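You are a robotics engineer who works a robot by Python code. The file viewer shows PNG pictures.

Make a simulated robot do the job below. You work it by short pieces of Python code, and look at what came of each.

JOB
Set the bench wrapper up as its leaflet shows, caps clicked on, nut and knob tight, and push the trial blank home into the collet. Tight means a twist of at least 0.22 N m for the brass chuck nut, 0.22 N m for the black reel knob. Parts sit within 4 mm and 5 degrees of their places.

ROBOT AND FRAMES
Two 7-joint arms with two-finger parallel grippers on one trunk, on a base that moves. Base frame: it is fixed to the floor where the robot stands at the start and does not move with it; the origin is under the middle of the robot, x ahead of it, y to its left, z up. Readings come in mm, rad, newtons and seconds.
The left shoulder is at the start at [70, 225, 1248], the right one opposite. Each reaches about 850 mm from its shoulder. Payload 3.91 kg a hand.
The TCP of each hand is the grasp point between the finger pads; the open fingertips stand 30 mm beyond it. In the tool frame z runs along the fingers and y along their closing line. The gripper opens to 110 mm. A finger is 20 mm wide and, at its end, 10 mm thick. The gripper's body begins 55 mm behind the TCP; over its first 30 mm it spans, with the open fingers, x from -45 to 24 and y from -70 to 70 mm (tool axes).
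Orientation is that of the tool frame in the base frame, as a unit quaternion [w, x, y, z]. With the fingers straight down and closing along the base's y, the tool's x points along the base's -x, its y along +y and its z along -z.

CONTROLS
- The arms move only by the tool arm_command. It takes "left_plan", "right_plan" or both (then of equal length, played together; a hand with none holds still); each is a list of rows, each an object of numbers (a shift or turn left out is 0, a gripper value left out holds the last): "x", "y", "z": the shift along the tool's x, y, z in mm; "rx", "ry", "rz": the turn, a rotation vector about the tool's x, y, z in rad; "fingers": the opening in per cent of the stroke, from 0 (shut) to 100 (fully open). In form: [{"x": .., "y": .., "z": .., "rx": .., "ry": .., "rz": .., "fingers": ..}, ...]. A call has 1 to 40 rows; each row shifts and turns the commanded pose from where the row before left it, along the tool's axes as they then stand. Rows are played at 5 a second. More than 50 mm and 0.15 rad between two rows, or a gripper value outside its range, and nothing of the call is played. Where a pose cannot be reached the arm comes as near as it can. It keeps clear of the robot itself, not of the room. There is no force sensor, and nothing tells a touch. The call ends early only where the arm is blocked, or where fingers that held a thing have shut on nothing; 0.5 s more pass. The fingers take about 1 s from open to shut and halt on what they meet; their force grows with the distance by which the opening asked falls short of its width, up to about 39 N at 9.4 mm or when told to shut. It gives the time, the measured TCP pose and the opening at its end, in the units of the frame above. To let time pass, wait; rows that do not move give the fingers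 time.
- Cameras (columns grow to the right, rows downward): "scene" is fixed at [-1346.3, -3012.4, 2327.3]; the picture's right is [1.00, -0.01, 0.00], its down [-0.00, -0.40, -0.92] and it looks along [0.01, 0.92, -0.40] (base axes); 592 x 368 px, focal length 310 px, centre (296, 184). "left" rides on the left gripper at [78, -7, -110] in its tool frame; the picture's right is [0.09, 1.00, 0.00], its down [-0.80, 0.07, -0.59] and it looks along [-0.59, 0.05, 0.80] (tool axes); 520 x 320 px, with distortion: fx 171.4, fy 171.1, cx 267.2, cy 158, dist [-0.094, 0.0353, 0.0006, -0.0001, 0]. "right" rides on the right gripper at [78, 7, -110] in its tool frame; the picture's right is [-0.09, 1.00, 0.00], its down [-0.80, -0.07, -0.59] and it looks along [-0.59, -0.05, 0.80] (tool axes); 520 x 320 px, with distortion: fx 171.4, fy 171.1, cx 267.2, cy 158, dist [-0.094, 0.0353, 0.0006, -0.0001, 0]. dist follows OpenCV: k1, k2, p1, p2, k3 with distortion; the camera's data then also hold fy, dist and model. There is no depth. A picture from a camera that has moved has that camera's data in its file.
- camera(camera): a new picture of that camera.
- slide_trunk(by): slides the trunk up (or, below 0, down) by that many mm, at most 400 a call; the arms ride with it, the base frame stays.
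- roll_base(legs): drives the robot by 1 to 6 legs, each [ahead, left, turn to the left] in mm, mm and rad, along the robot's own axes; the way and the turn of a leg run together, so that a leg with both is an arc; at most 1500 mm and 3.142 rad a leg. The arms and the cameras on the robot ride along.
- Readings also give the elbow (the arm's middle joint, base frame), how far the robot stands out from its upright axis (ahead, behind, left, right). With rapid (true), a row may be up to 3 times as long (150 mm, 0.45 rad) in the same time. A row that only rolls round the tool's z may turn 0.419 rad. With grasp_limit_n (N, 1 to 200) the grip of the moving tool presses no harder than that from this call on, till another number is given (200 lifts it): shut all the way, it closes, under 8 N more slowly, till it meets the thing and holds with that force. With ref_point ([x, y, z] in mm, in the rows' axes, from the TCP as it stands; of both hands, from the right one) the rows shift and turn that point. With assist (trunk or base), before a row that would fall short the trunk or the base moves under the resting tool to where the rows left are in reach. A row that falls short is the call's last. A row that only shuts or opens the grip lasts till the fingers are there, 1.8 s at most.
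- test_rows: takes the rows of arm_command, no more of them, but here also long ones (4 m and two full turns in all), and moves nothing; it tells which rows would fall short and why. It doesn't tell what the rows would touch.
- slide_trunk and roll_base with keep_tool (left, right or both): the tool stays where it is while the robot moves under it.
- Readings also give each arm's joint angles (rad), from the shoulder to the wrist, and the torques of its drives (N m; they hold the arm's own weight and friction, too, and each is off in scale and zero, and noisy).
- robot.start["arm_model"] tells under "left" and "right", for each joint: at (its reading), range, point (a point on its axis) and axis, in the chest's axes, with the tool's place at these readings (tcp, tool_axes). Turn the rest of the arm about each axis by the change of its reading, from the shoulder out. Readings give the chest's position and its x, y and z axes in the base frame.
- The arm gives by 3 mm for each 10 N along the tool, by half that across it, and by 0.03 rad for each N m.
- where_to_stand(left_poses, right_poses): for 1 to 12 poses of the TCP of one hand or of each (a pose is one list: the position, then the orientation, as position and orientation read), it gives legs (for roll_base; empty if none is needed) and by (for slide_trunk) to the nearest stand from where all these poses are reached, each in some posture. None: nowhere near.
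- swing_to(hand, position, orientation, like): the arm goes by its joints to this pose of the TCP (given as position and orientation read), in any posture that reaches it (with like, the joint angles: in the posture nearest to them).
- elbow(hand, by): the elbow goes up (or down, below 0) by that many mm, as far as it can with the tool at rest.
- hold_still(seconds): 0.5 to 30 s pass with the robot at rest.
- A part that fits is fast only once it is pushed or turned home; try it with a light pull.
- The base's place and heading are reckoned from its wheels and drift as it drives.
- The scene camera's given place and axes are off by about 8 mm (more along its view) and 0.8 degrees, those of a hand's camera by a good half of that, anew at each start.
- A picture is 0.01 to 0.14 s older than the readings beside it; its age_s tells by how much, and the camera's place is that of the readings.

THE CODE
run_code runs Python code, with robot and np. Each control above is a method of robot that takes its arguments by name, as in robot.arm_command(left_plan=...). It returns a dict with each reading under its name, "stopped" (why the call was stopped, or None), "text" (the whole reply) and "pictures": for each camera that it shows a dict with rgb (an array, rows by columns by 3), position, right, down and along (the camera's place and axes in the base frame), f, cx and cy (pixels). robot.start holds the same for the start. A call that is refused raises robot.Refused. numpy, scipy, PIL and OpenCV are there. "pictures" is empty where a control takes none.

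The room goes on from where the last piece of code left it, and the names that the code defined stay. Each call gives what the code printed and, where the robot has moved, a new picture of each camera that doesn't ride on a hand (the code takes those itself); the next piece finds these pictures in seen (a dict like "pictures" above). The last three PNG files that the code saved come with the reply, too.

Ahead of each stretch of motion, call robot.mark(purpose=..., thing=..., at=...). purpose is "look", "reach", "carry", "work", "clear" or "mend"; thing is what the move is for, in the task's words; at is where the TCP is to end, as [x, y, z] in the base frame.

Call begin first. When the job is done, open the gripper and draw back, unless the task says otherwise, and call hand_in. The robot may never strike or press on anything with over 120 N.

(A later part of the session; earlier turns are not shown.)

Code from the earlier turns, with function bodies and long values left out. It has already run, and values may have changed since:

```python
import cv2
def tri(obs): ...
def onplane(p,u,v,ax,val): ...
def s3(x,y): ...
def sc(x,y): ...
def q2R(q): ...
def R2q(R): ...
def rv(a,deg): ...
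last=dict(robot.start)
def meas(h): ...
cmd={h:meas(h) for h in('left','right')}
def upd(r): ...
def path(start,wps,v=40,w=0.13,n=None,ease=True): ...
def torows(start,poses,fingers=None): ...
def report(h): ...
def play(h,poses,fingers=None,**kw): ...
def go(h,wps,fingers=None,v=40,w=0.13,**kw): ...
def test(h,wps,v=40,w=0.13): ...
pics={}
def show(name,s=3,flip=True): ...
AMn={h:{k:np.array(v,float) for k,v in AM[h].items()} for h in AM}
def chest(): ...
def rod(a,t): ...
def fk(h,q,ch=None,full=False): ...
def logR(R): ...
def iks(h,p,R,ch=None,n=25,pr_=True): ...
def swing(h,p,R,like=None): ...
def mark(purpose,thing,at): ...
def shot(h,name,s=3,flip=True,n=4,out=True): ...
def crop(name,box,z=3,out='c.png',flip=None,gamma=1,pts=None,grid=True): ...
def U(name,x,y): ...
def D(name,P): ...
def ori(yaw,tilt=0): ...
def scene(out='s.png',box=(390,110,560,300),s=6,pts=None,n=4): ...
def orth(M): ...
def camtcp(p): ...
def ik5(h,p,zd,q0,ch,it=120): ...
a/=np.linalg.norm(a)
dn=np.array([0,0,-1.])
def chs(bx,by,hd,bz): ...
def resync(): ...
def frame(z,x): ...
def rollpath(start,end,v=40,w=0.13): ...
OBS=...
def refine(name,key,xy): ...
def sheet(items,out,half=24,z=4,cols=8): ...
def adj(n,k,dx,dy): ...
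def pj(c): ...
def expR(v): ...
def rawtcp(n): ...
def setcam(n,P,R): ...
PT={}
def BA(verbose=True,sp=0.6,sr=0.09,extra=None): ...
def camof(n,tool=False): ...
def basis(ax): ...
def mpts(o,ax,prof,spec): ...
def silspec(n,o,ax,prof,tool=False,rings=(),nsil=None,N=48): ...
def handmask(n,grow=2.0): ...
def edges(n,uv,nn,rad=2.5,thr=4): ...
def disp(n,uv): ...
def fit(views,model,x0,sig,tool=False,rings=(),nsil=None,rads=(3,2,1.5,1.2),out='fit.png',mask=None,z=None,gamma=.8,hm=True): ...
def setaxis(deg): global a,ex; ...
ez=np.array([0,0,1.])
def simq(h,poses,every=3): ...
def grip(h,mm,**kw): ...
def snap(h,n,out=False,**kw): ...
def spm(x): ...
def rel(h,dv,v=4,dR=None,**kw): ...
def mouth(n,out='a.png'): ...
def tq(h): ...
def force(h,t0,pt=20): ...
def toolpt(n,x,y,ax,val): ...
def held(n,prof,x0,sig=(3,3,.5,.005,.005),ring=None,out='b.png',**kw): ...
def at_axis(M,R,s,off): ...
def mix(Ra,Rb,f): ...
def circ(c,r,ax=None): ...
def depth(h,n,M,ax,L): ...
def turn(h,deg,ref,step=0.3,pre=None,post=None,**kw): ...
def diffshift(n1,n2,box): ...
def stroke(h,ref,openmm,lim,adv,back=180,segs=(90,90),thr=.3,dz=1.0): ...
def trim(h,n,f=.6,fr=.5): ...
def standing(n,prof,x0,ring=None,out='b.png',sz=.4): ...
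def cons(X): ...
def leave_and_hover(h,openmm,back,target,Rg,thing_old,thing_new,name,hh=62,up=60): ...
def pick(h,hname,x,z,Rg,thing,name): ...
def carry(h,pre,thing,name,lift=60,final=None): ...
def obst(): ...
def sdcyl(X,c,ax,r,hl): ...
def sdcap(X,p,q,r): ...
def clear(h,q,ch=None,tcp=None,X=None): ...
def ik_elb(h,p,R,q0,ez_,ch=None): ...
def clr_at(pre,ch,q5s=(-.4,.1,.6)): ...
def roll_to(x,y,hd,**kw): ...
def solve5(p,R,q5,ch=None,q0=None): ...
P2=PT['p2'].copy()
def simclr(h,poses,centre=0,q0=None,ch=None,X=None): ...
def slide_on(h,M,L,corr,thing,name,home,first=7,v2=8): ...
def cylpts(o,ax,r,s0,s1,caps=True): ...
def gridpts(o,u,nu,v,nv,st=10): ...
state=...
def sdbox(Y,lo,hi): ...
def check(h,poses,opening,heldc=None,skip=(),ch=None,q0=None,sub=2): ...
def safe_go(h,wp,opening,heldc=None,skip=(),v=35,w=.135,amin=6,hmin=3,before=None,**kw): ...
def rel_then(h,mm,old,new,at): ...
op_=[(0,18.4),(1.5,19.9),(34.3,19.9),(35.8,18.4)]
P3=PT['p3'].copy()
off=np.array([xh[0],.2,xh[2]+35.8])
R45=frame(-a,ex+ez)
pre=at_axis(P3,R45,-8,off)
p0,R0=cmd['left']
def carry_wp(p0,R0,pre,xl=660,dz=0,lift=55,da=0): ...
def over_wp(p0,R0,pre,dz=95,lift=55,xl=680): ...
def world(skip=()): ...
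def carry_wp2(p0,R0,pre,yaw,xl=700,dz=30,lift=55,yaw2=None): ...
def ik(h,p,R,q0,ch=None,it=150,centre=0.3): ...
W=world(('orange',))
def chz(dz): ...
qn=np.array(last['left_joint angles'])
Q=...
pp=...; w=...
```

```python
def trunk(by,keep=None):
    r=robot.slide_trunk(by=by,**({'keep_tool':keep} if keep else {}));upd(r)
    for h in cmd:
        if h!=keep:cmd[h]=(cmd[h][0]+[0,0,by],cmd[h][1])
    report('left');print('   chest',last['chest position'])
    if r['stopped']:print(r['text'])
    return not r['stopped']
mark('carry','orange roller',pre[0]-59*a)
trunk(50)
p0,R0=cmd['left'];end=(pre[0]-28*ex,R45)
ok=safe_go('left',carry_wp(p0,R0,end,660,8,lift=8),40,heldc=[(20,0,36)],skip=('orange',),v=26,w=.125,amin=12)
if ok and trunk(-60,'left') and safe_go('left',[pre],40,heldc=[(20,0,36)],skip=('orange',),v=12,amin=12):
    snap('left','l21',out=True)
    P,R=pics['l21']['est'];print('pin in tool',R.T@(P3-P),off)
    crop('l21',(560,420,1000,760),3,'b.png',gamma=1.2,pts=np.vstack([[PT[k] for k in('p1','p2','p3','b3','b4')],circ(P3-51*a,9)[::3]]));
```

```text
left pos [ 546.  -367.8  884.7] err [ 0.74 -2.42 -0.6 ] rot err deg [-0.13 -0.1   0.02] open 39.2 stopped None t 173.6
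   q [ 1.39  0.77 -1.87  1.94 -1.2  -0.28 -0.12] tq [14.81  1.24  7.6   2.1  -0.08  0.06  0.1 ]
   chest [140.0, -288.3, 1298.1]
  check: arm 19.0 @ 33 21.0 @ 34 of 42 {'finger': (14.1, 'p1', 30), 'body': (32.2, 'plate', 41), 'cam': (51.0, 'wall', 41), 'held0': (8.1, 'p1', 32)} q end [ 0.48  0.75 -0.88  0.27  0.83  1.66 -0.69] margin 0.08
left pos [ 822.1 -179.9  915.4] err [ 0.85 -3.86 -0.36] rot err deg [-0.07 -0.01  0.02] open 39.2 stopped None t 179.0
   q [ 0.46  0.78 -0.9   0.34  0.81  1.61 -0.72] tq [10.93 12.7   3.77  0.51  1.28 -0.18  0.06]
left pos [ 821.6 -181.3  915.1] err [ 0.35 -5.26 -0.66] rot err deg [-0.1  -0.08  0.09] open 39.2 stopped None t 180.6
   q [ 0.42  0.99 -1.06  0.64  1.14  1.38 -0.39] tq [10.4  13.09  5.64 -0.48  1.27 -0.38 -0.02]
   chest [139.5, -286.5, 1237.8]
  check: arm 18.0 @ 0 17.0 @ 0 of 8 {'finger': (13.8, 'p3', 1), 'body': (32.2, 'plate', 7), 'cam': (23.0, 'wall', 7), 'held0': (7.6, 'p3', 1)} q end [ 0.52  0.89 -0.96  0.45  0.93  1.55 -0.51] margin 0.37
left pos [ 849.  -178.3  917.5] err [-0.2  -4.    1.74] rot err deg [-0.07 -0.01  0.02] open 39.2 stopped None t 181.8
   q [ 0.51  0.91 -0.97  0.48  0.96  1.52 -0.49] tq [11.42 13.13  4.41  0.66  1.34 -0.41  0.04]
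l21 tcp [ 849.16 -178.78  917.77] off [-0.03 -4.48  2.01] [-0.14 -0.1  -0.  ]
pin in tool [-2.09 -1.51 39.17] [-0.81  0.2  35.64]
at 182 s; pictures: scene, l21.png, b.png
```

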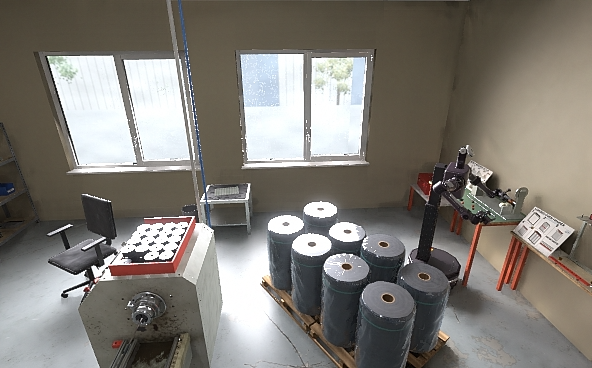

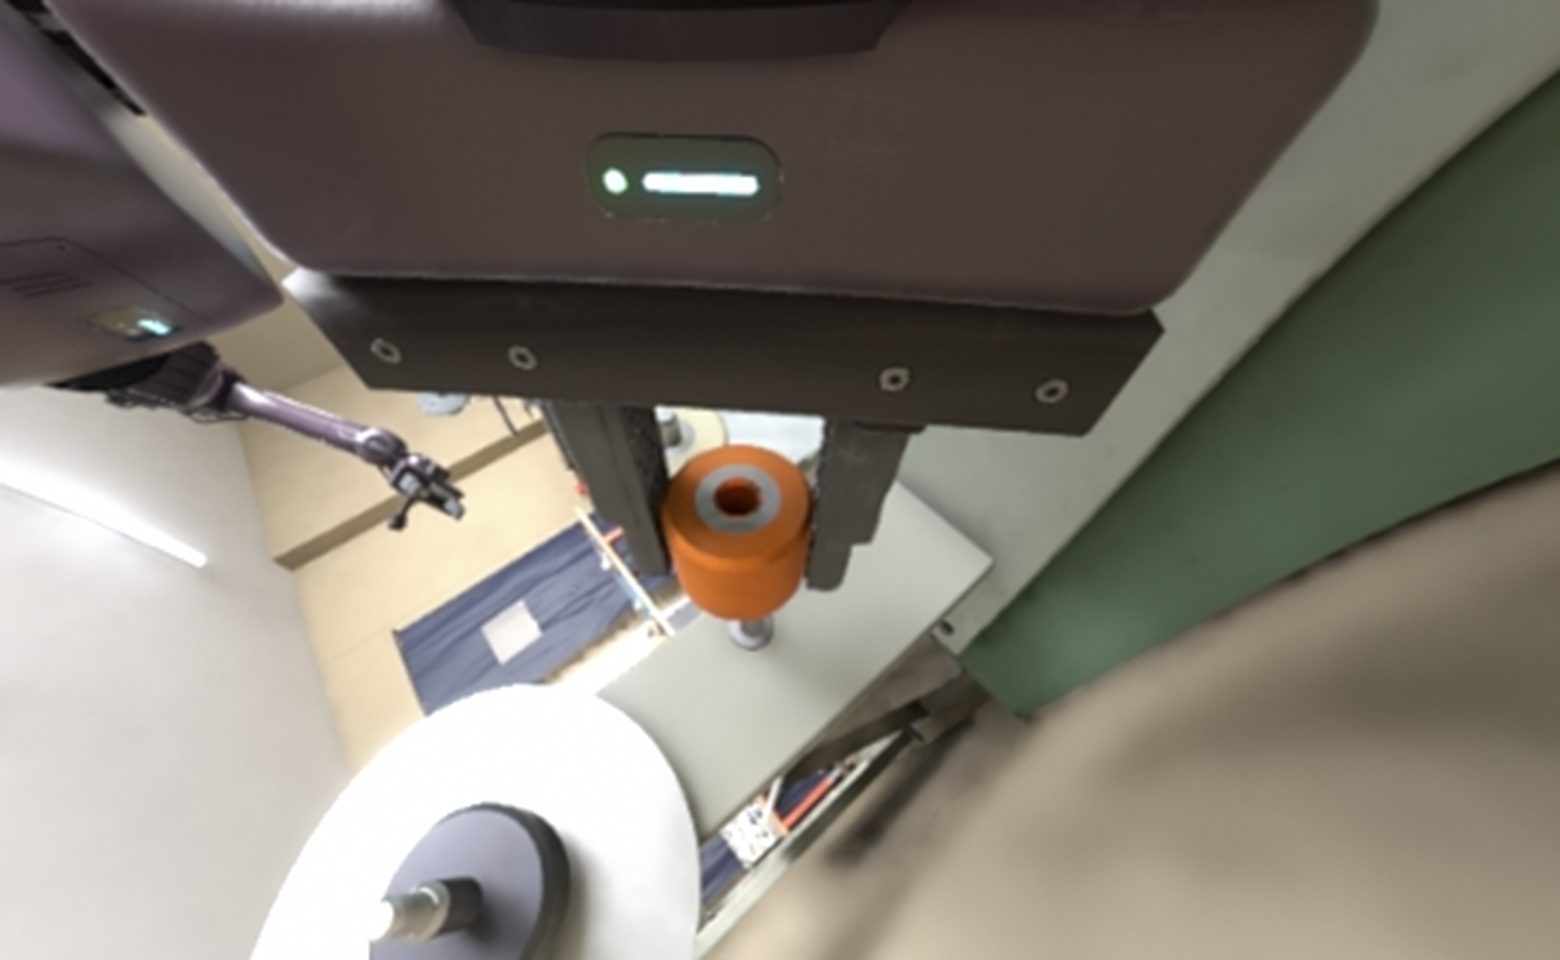

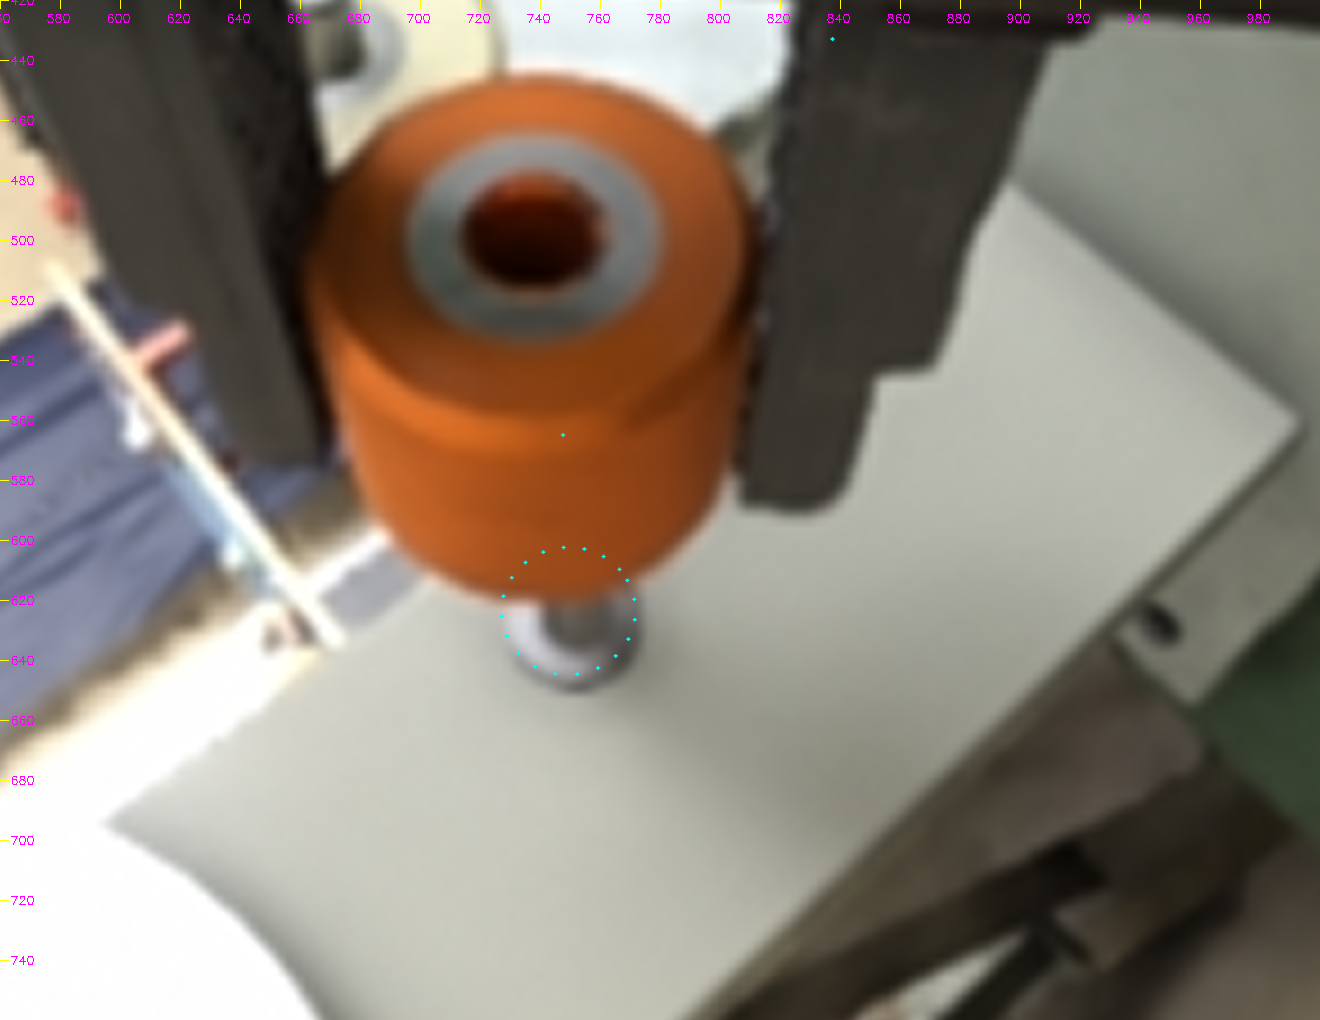

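```python
cmd['left']=(cmd['left'][0]+[0,-4,0],cmd['left'][1])
rel('left',cmd['left'][1]@np.array([-0.5,-1.6,0]),v=4)
slide_on('left',P3,35.7,(-0.1,-0.8),'orange roller','l22',53.5)
crop('l22',(600,420,900,720),3,'a.png',gamma=1.2,pts=[PT['p3']]);show('l22')
```

```text
left pos [ 851.2 -178.7  915.1] err [ 1.23 -0.44  0.83] rot err deg [-0.1  -0.08  0.09] open 39.2 stopped None t 182.2
   q [ 0.52  0.89 -0.96  0.46  0.93  1.54 -0.51] tq [12.36 13.09  4.18  0.53  1.36 -0.41  0.06]
left pos [ 852.1 -185.2  914.8] err [0.96 3.95 1.16] rot err deg [-0.08 -0.34 -0.17] open 39.2 stopped None t 183.2
   q [ 0.54  0.88 -0.99  0.45  0.93  1.52 -0.52] tq [12.63  8.63  3.83  1.72  0.88 -0.5   0.01]
   force by hand (ex,a,z) [ 1.91 -6.96 -4.08] dtq7 -0.05
   depth 3.1144239143851564
l22 tcp [ 851.73 -185.27  914.02] off [0.58 3.89 0.38] [-0.14 -0.33 -0.11]
RESISTS
at 183 s; pictures: scene, a.png, l22.png
```

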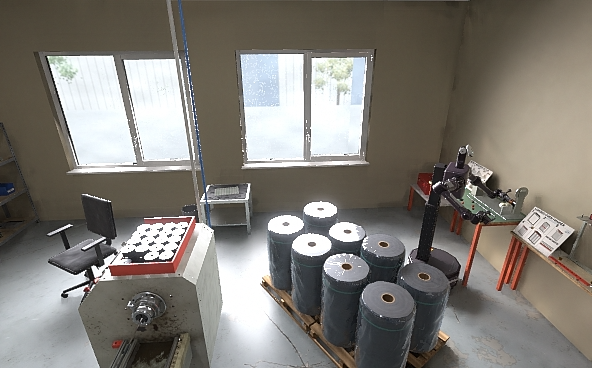

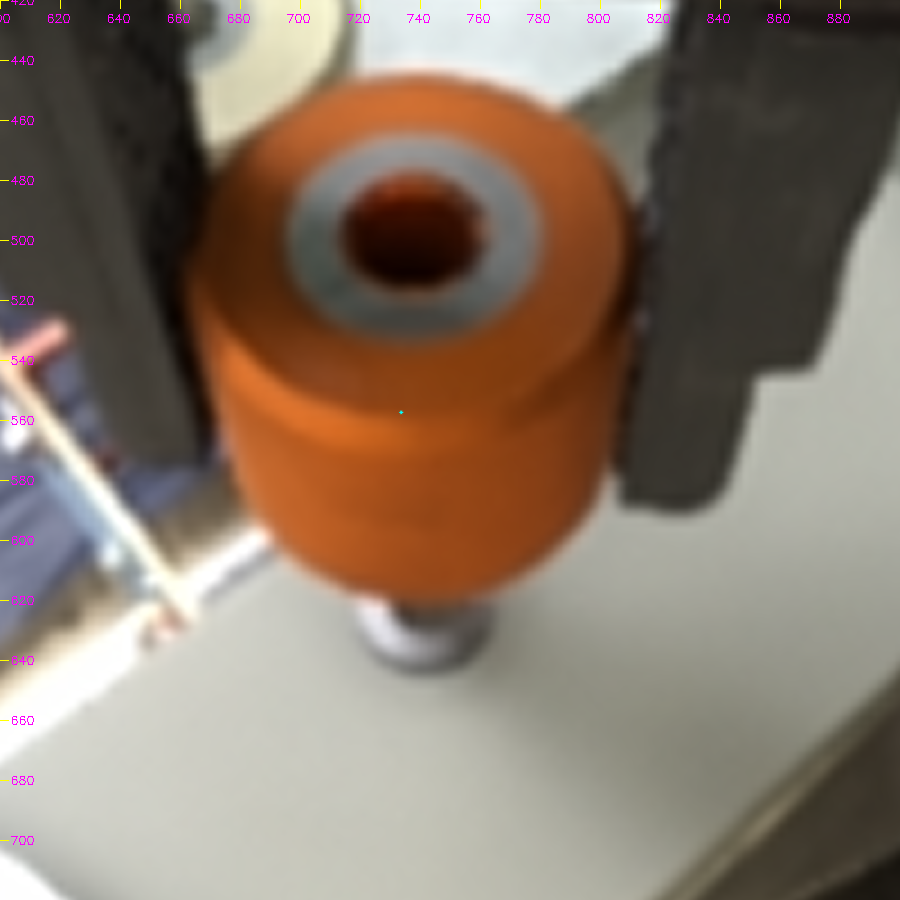

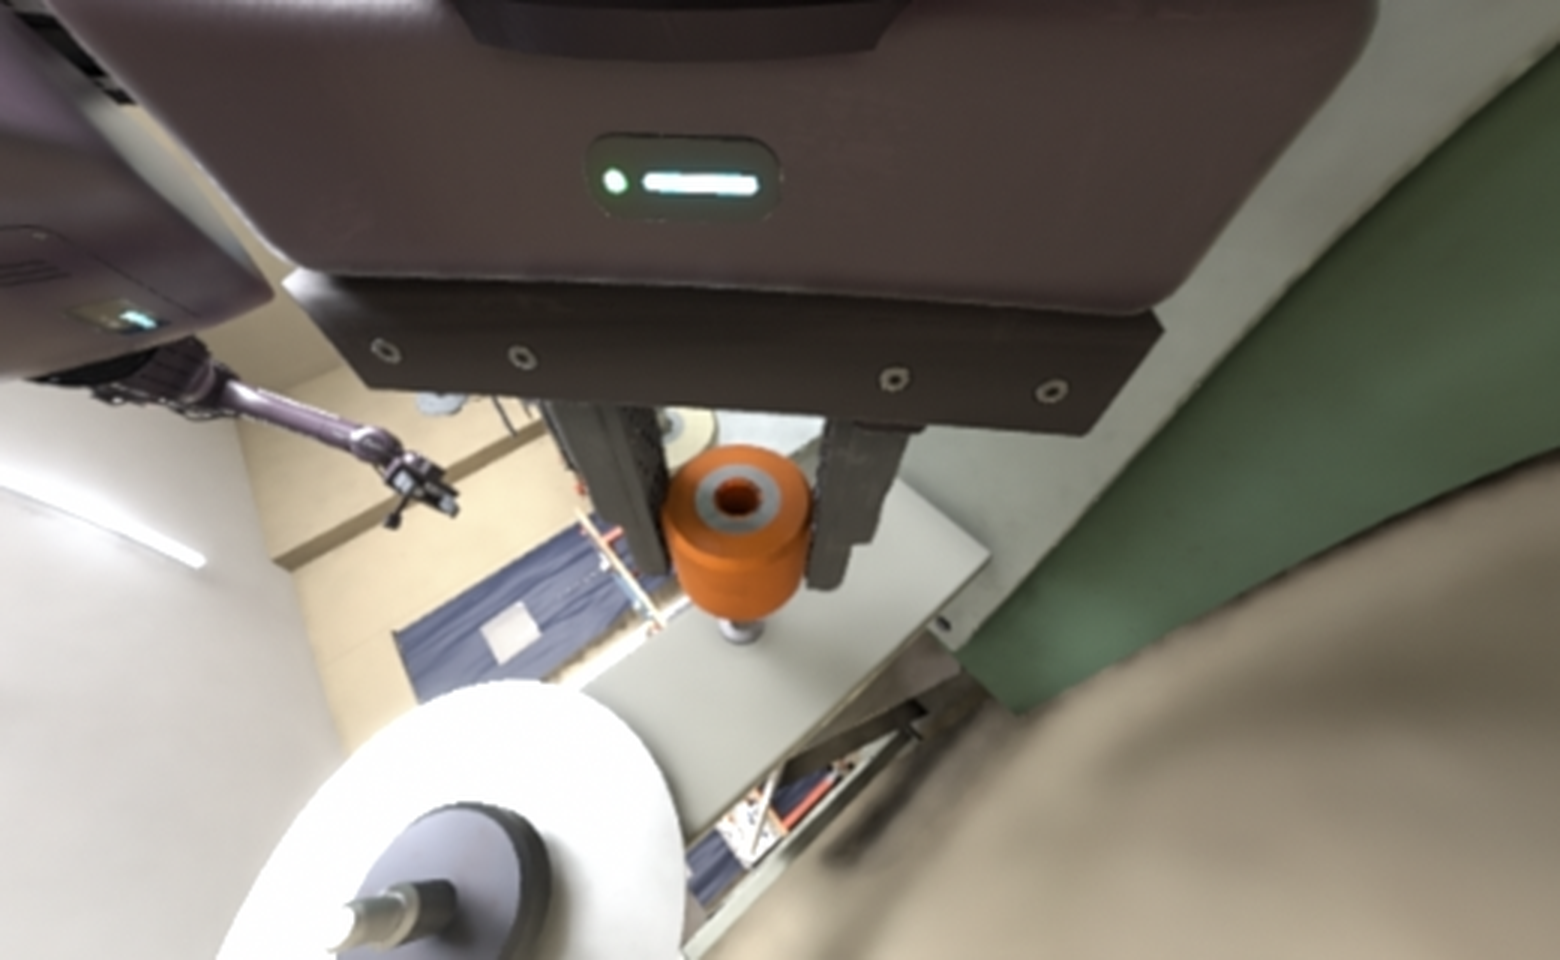

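```python
for n in('l21','l22'):
    P,R=pics[n]['est'];zt=(R.T@(P3-51*a-P));print(n,zt,R.T@(-a))
    fit([n],lambda x:(x[:3],[0,0,1],[(0,x[3]),(5,x[3])]),[*zt,9],[3,3,.3,1],tool=True,rads=(1.5,1),out=n+'f.png',mask=lambda n,sp,d:d[:,1]>621)
P,R=pics['l17']['est'];zt=(R.T@(P2-51*a-P));print('l17',zt)
fit(['l17'],lambda x:(x[:3],[0,0,1],[(0,x[3]),(5,x[3])]),[*zt,9],[3,3,.3,.1],tool=True,rads=(1.5,1),out='c.png',mask=lambda n,sp,d:d[:,1]>637)
xh=held('l22',op_,[-.8,0,0,0,0],sig=(3,3,.4,.02,.02),ring=10.8,out=None)
```

```text
l21 [-2.18 -1.6  90.17] [-0. -0.  1.]
fit [-1.31 -2.72 90.17  9.04] sd [0.32 0.17 0.3  0.19] rms px 0.26
l22 [-0.92  2.46 83.55] [-0. -0.  1.]
fit [-0.78  0.97 83.55  8.94] sd [0.36 0.18 0.3  0.22] rms px 0.27
l17 [-3.42  1.88 96.11]
fit [-3.36  1.46 96.1   9.01] sd [0.26 0.32 0.3  0.1 ] rms px 0.27
fit [-1.46  0.49  0.72  0.01  0.   11.14] sd [0.39 0.1  0.54 0.01 0.01 0.1 ] rms px 0.15
at 183 s; pictures: l21f.png, l22f.png, c.png
```

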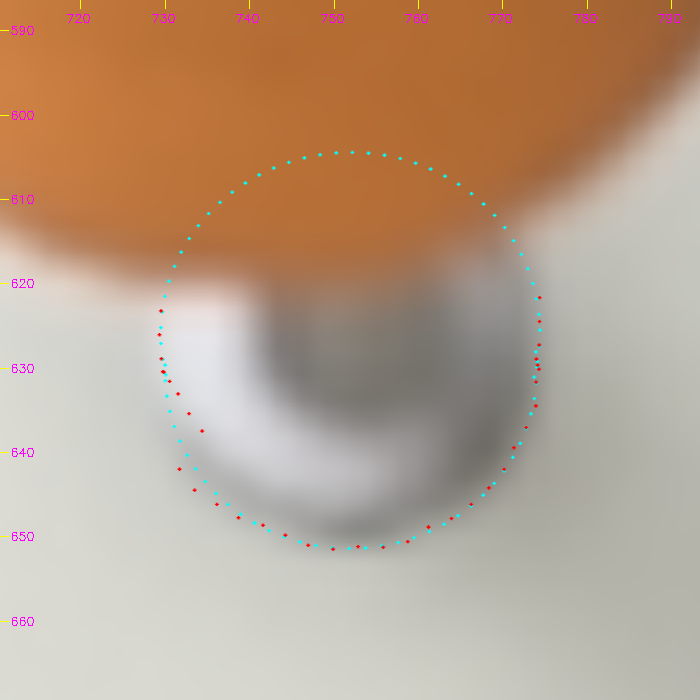

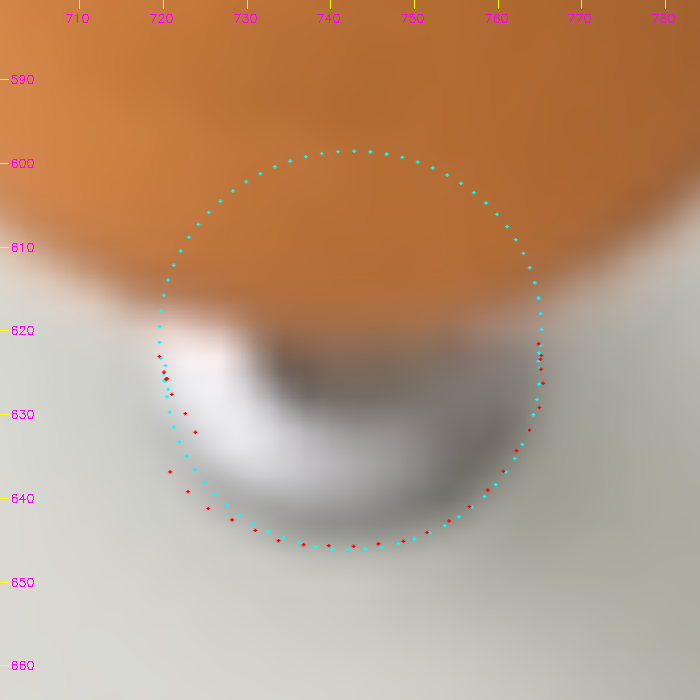

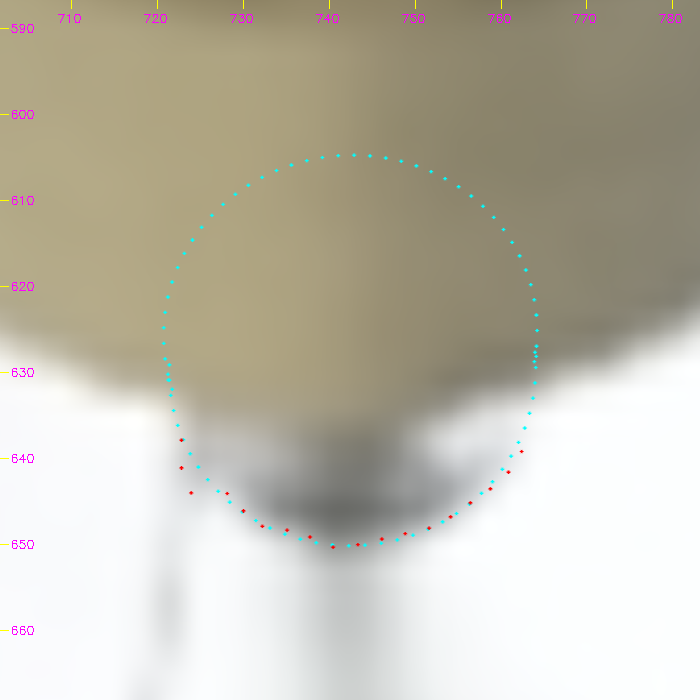

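```python
t0=np.array([12.36,13.09,4.18,0.53,1.36,-0.41,0.06]);p,R=cmd['left'];p1=p+R@[.4,1.5,0]
go('left',[(p1,R),(p1-4*a,R)],v=2);F=force('left',t0);d=(meas('left')[0]-35.7*a-P3)@-a;print(d)
if d>7.5:
    rel('left',-42.5*a,v=8);force('left',t0);snap('left','l23');depth('left','l23',P3,-a,35.7)
    crop('l23',(600,420,900,720),3,'a.png',gamma=1.2,pts=[PT['p3']]);show('l23')
```

```text
left pos [ 850.7 -195.1  914.4] err [ 0.08 -1.91 -0.58] rot err deg [-0.13 -0.08 -0.27] open 39.2 stopped None t 184.2
   q [ 0.54  0.89 -1.02  0.47  0.96  1.49 -0.49] tq [12.89 12.24  4.12  0.32  1.31 -0.42  0.05]
   force by hand (ex,a,z) [ 0.31 -0.8  -0.44] dtq7 -0.01
12.908739860347259
left pos [ 854.1 -232.1  915. ] err [0.85 3.51 0.02] rot err deg [-0.11 -0.11 -0.09] open 39.2 stopped None t 186.1
   q [ 0.61  0.88 -1.2   0.51  1.03  1.35 -0.45] tq [14.03  8.13  4.75  0.76  1.13 -0.37 -0.03]
   force by hand (ex,a,z) [ 0.89 -5.95 -1.33] dtq7 -0.09
l23 tcp [ 853.38 -232.02  914.68] off [ 0.13  3.59 -0.31] [-0.13 -0.14 -0.04]
   depth 49.9 cmd depth 53.5 axis in tool [-0.45  1.43]
at 186 s; pictures: scene, a.png, l23.png
```

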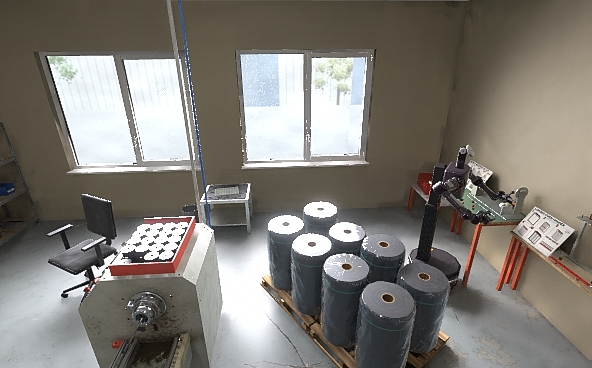

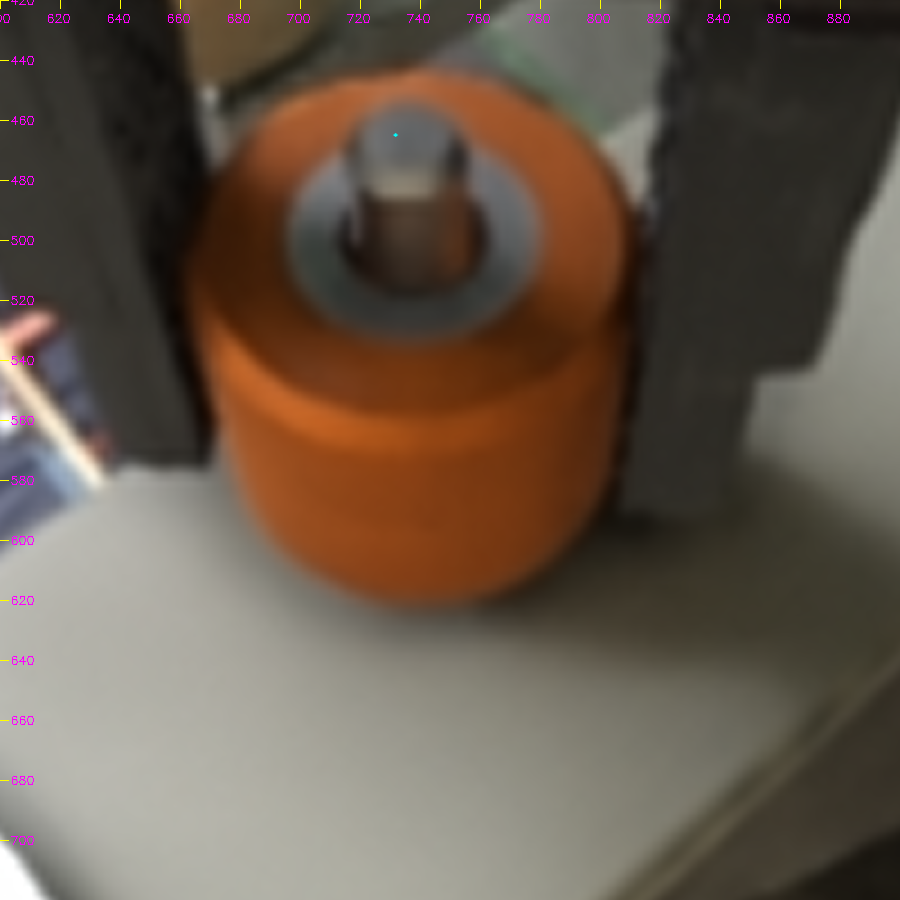

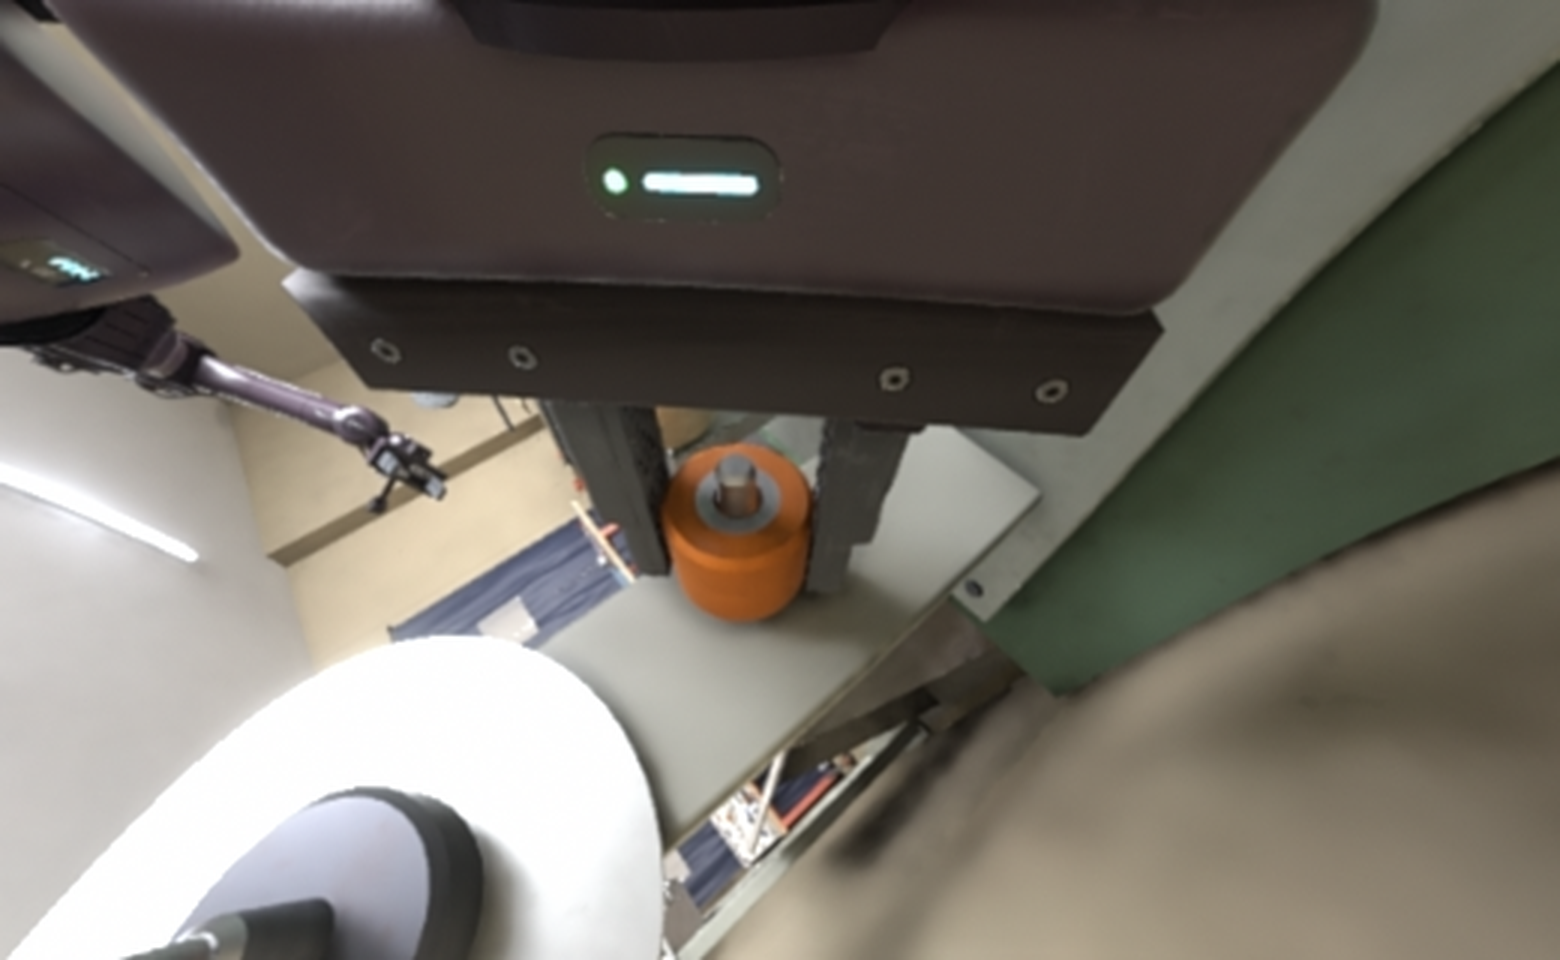

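```python
state['orange']='on'
OBS['l21']={'s3':(946,628)};OBS['l23']={'p3':(735.5,465,.25),'s3':(975,589)}
s=BA(False,extra=cons);print([PT[k] for k in('p1','p2','p3')])
xk=fit(['r7','l13','l6','r2'],lambda x:(x[:3],dn,[(0,x[3]-1.5),(1.5,x[3]),(x[4]-.5,x[3]),(x[4],x[3]-.5)]),[*(PT['cap2']+9*ez),11.5,18],[3,3,3,2,3],out='a.png')
def leave_wp(target,Rg,back,dz=-5,xl=670,hh=55):
    p,R=cmd['left'];w1=p+back*a;wl=w1-ex*(w1[0]-xl)+(dz+8)*ez;hov=np.array(target)+hh*ez
    mid=(wl+hov)/2;mid[2]=max(mid[2]+15,915)
    w=[(w1,R)]
    if w1[0]>800:w.append((w1-ex*(w1[0]-775)+dz*ez,R))
    return w+[(wl,R),(mid,mix(R,Rg,.55)),(hov,Rg)]
Rg=frame(dn,[1,0,0])
w=leave_wp(PT['cap2']+20*ez,Rg,52.5)
for dT in(0,17):
    q0=ik('left',*cmd['left'],last['left_joint angles'],chz(dT),centre=0)[0]
    check('left',[cmd['left']]+path(cmd['left'],w,28,.135),52,ch=chz(dT),q0=q0)
test('left',w,28,.135);
```

```text
cost 168.92448981335383 n 285
L [-3.72 -4.22  0.82  0.17  0.15 -0.2 ] [0.45 0.35 0.49 0.07 0.1  0.07]
R [-5.51 -0.4   2.95 -0.17  0.18  0.18] [0.35 0.27 0.46 0.06 0.07 0.06] fing [ 0.45 -1.88]
stands [-0.12 -1.05  0.04  1.62 -0.24  0.09 -0.15  0.02  0.12]
[array([ 723.02, -226.31,  898.07]), array([ 775.85, -223.09,  898.12]), array([ 851.36, -217.91,  915.22])]
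fit [535.99 -94.95 816.49  10.57  17.23] sd [0.08 0.09 0.23 0.08 0.35] rms px 0.30
  check: arm 11.0 @ 11 14.0 @ 10 of 46 {'finger': (5.2, 'p1', 17), 'body': (26.9, 'plate', 11), 'cam': (22.9, 'wall', 0)} q end [ 0.33  1.98 -1.01  2.41 -0.85 -0.17 -0.46] margin 0.09
  check: arm 15.0 @ 12 19.0 @ 10 of 46 {'finger': (5.2, 'p1', 17), 'body': (26.9, 'plate', 11), 'cam': (22.9, 'wall', 0)} q end [ 0.43  1.9  -1.13  2.37 -0.87 -0.22 -0.5 ] margin 0.13
every row is in reach
at 186 s; pictures: scene, a.png
```

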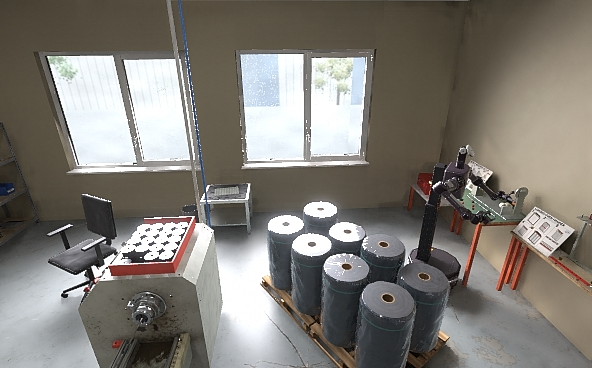

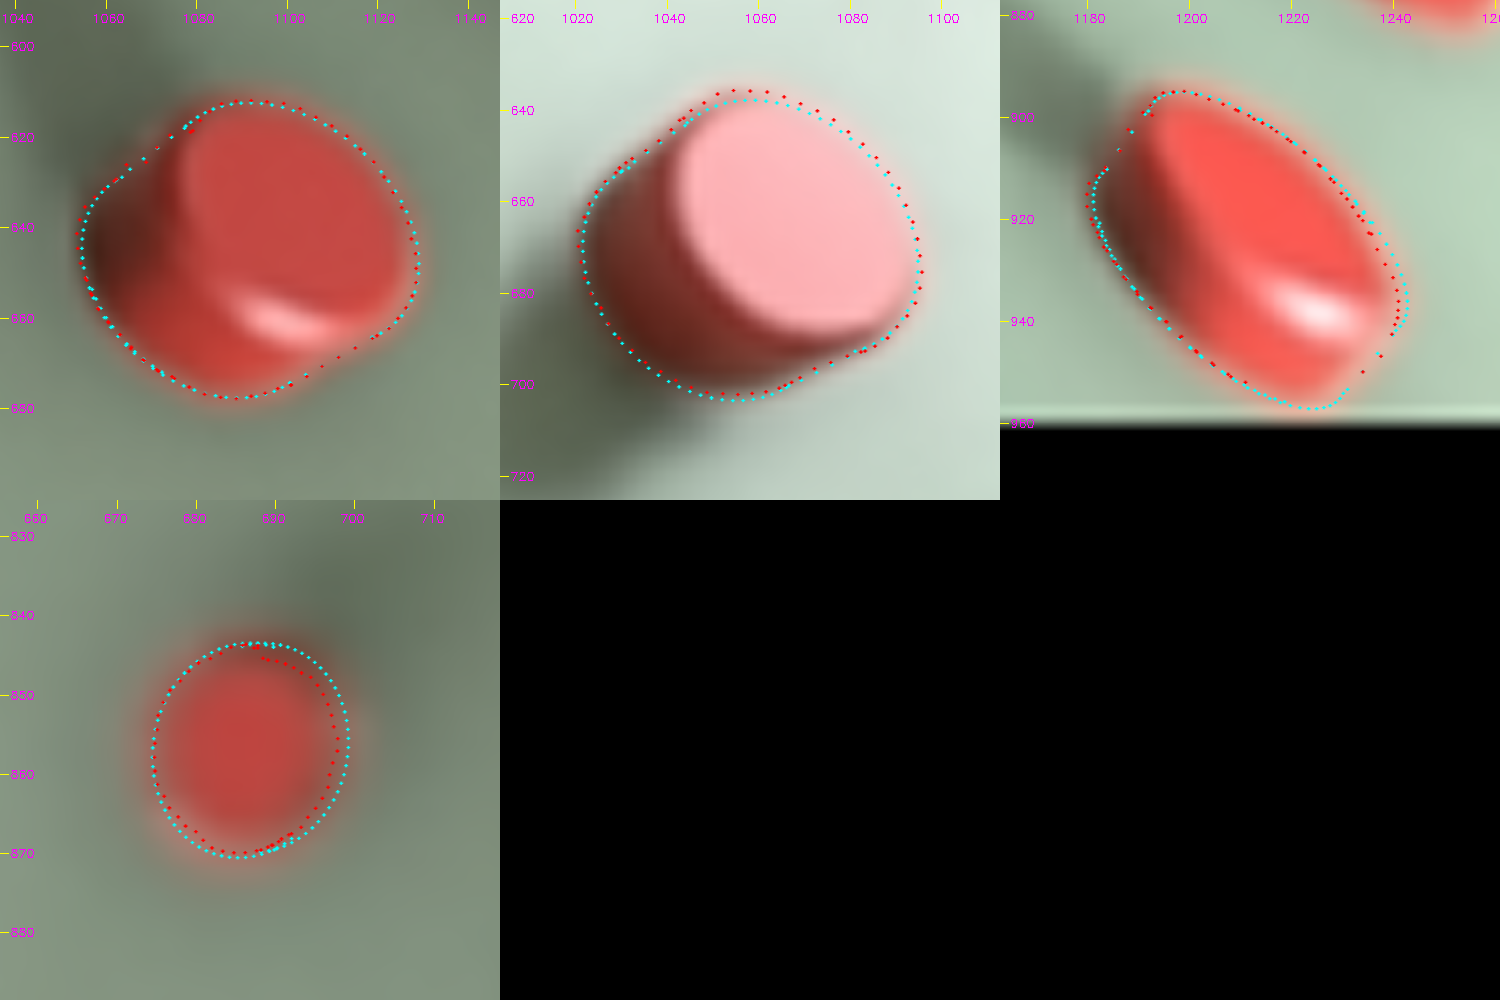

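```python
cmd['left']=(cmd['left'][0]+[0,-1.3,0],cmd['left'][1])
capp=[(0,9.1),(1.5,10.6),(16.6,10.6),(17.1,10.1)]
w=leave_wp(PT['cap2']+20*ez,Rg,54)
if safe_go('left',w,52,v=26,amin=9,before=rel_then('left',52,'orange roller','red cap',PT['cap2']+23*ez),fingers={-6:38}):
    snap('left','l24',out=True);x=standing('l24',capp,[*PT['cap2'][:2],816.6])
```

```text
check: arm 11.0 @ 10 14.0 @ 9 of 46 {'finger': (5.3, 'orange', 0), 'body': (27.6, 'plate', 11), 'cam': (23.0, 'wall', 3)} q end [ 0.32  1.98 -1.    2.41 -0.84 -0.17 -0.46] margin 0.09
left pos [ 852.6 -235.2  915. ] err [-0.65  1.71  0.02] rot err deg [-0.06 -0.19  0.2 ] open 52.2 stopped None t 187.1
   q [ 0.61  0.88 -1.21  0.52  1.03  1.34 -0.45] tq [13.18 10.31  4.88 -0.35  1.27 -0.27 -0.03]
left pos [534.9 -92.5 884.4] err [-0.83  1.91  0.64] rot err deg [-0.34  0.11 -0.11] open 38.0 stopped None t 192.7
   q [ 0.03  2.1  -0.84  2.42 -0.64 -0.13 -0.44] tq [4.29 9.9  3.59 0.64 0.15 0.09 0.  ]
l24 tcp [535.34 -93.21 883.38] off [-0.38  1.2  -0.38] [-0.3   0.1  -0.19]
fit [535.64 -94.26 816.39] sd [0.28 0.13 0.56] rms px 0.30
at 193 s; pictures: scene, l24.png, b.png
```

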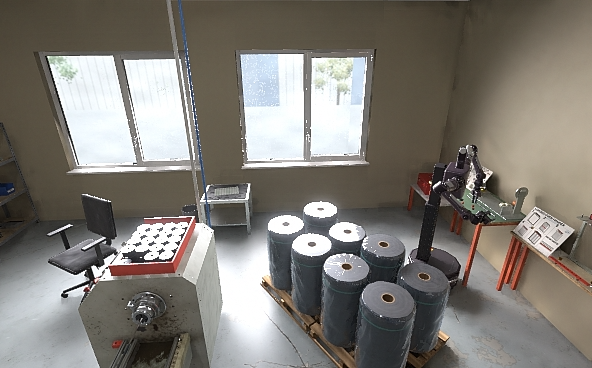

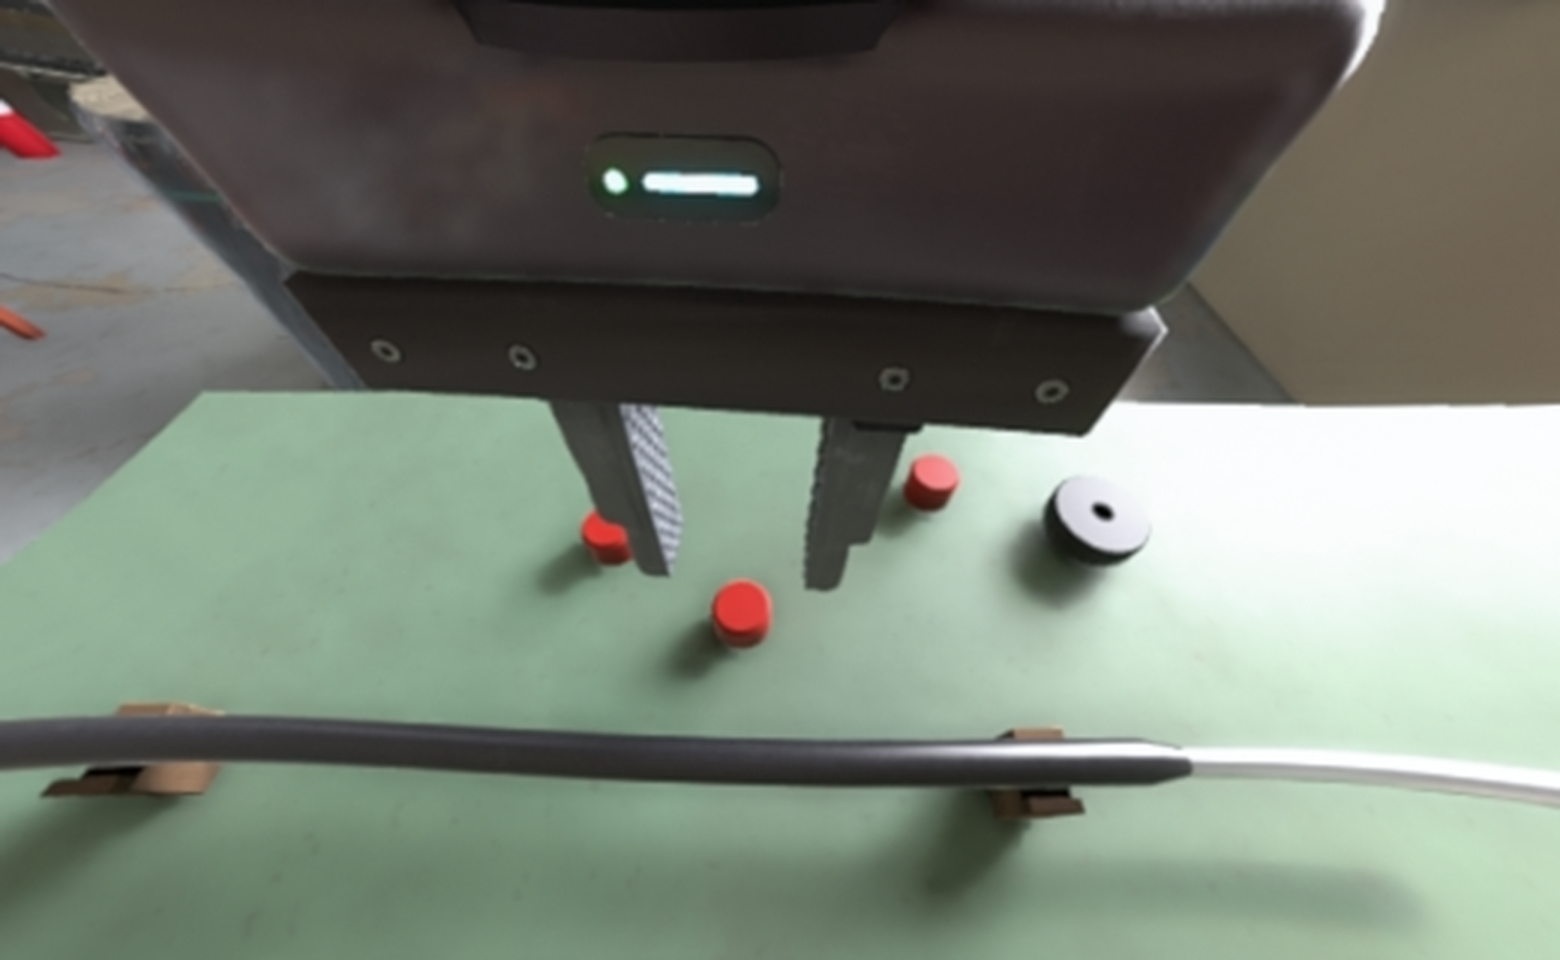

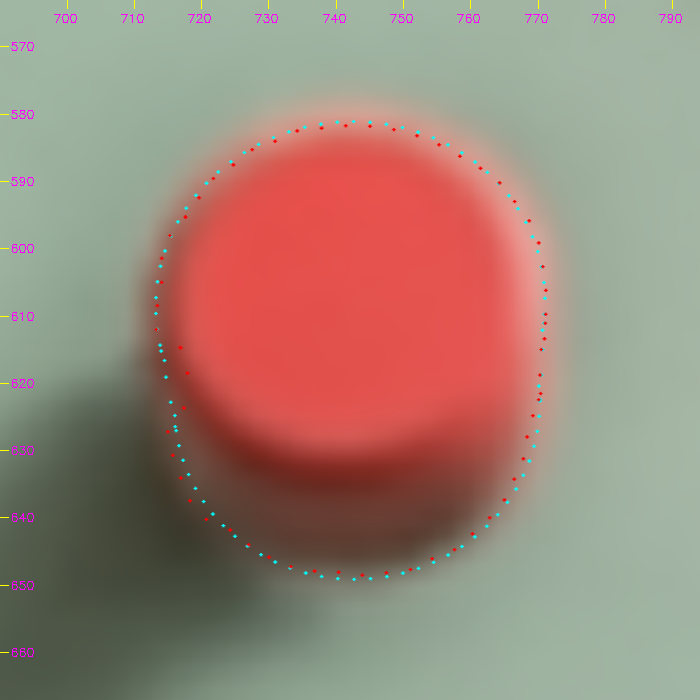

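```python
pick('left','l24',x,831.9,Rg,'red cap','l25');state['cap2']='held'
xh=held('l25',capp,[0,0,rawtcp('l25')[0][2]-816.5,0,0],sig=(3,3,.3,.003,.003),out='a.png')
P3=PT['p3'].copy();off=np.array([xh[0],.25,xh[2]+17.1])
pre=at_axis(P3,R45,-5.5,off);p0,R0=cmd['left']
w=carry_wp(p0,R0,pre,665,3,lift=50);w.insert(3,(pre[0]-75*ex-5*ez,R45))
def pinview(n,Pk,off):
    P,R=pics[n]['est'];print('pin in tool',R.T@(Pk-P),off)
    crop(n,(600,440,900,740),3.5,'b.png',gamma=1.1,pts=np.vstack([Pk,circ(Pk-15*a,10.8)[::2]]))
if 19<last['left_opening']<23 and safe_go('left',w,21,heldc=[(10.6,15,32.3)],v=26,w=.125,amin=9,before=lambda:mark('carry','red cap',pre[0]-18*a)):
    snap('left','l26',out=True);pinview('l26',P3,off)
```

```text
left pos [533.4 -92.4 831.4] err [-2.24  1.86 -0.5 ] rot err deg [-0.34  0.11 -0.11] open 38.0 stopped None t 193.8
   q [-0.07  1.9  -0.84  2.3  -0.63 -0.26 -0.52] tq [ 5.06 11.4   4.03  1.83 -0.01 -0.02  0.07]
left pos [533.7 -93.6 832.9] err [-1.94  0.66  1.  ] rot err deg [-0.23  0.11 -0.11] open 20.8 stopped None t 194.6
   q [-0.07  1.91 -0.84  2.3  -0.63 -0.26 -0.51] tq [ 4.85 11.03  4.04  1.62 -0.01 -0.02  0.03]
l25 tcp [533.78 -93.12 832.77] off [-1.86  1.14  0.87] [-0.25  0.17 -0.13]
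fit [ 2.32  0.12 16.33 -0.   -0.  ] sd [0.34 0.64 0.32 0.   0.  ] rms px 0.22
  check: arm 12.0 @ 40 13.0 @ 41 of 48 {'finger': (8.9, 'p3', 45), 'body': (26.6, 'plate', 41), 'cam': (25.4, 'wall', 47), 'held0': (6.6, 'p3', 45)} q end [ 0.53  0.88 -0.97  0.43  0.92  1.55 -0.52] margin 0.10
left pos [ 846.7 -177.   913.5] err [-0.79  2.15  0.09] rot err deg [0.15 0.18 0.11] open 20.8 stopped None t 200.0
   q [ 0.5   0.9  -0.97  0.47  0.94  1.52 -0.5 ] tq [12.22 12.37  4.69  0.    1.16 -0.24 -0.01]
l26 tcp [ 847.09 -177.12  913.3 ] off [-0.4   2.02 -0.11] [0.17 0.18 0.12]
pin in tool [ 2.63  0.29 40.97] [ 2.32  0.25 33.43]
at 200 s; pictures: scene, a.png, l26.png, b.png
```

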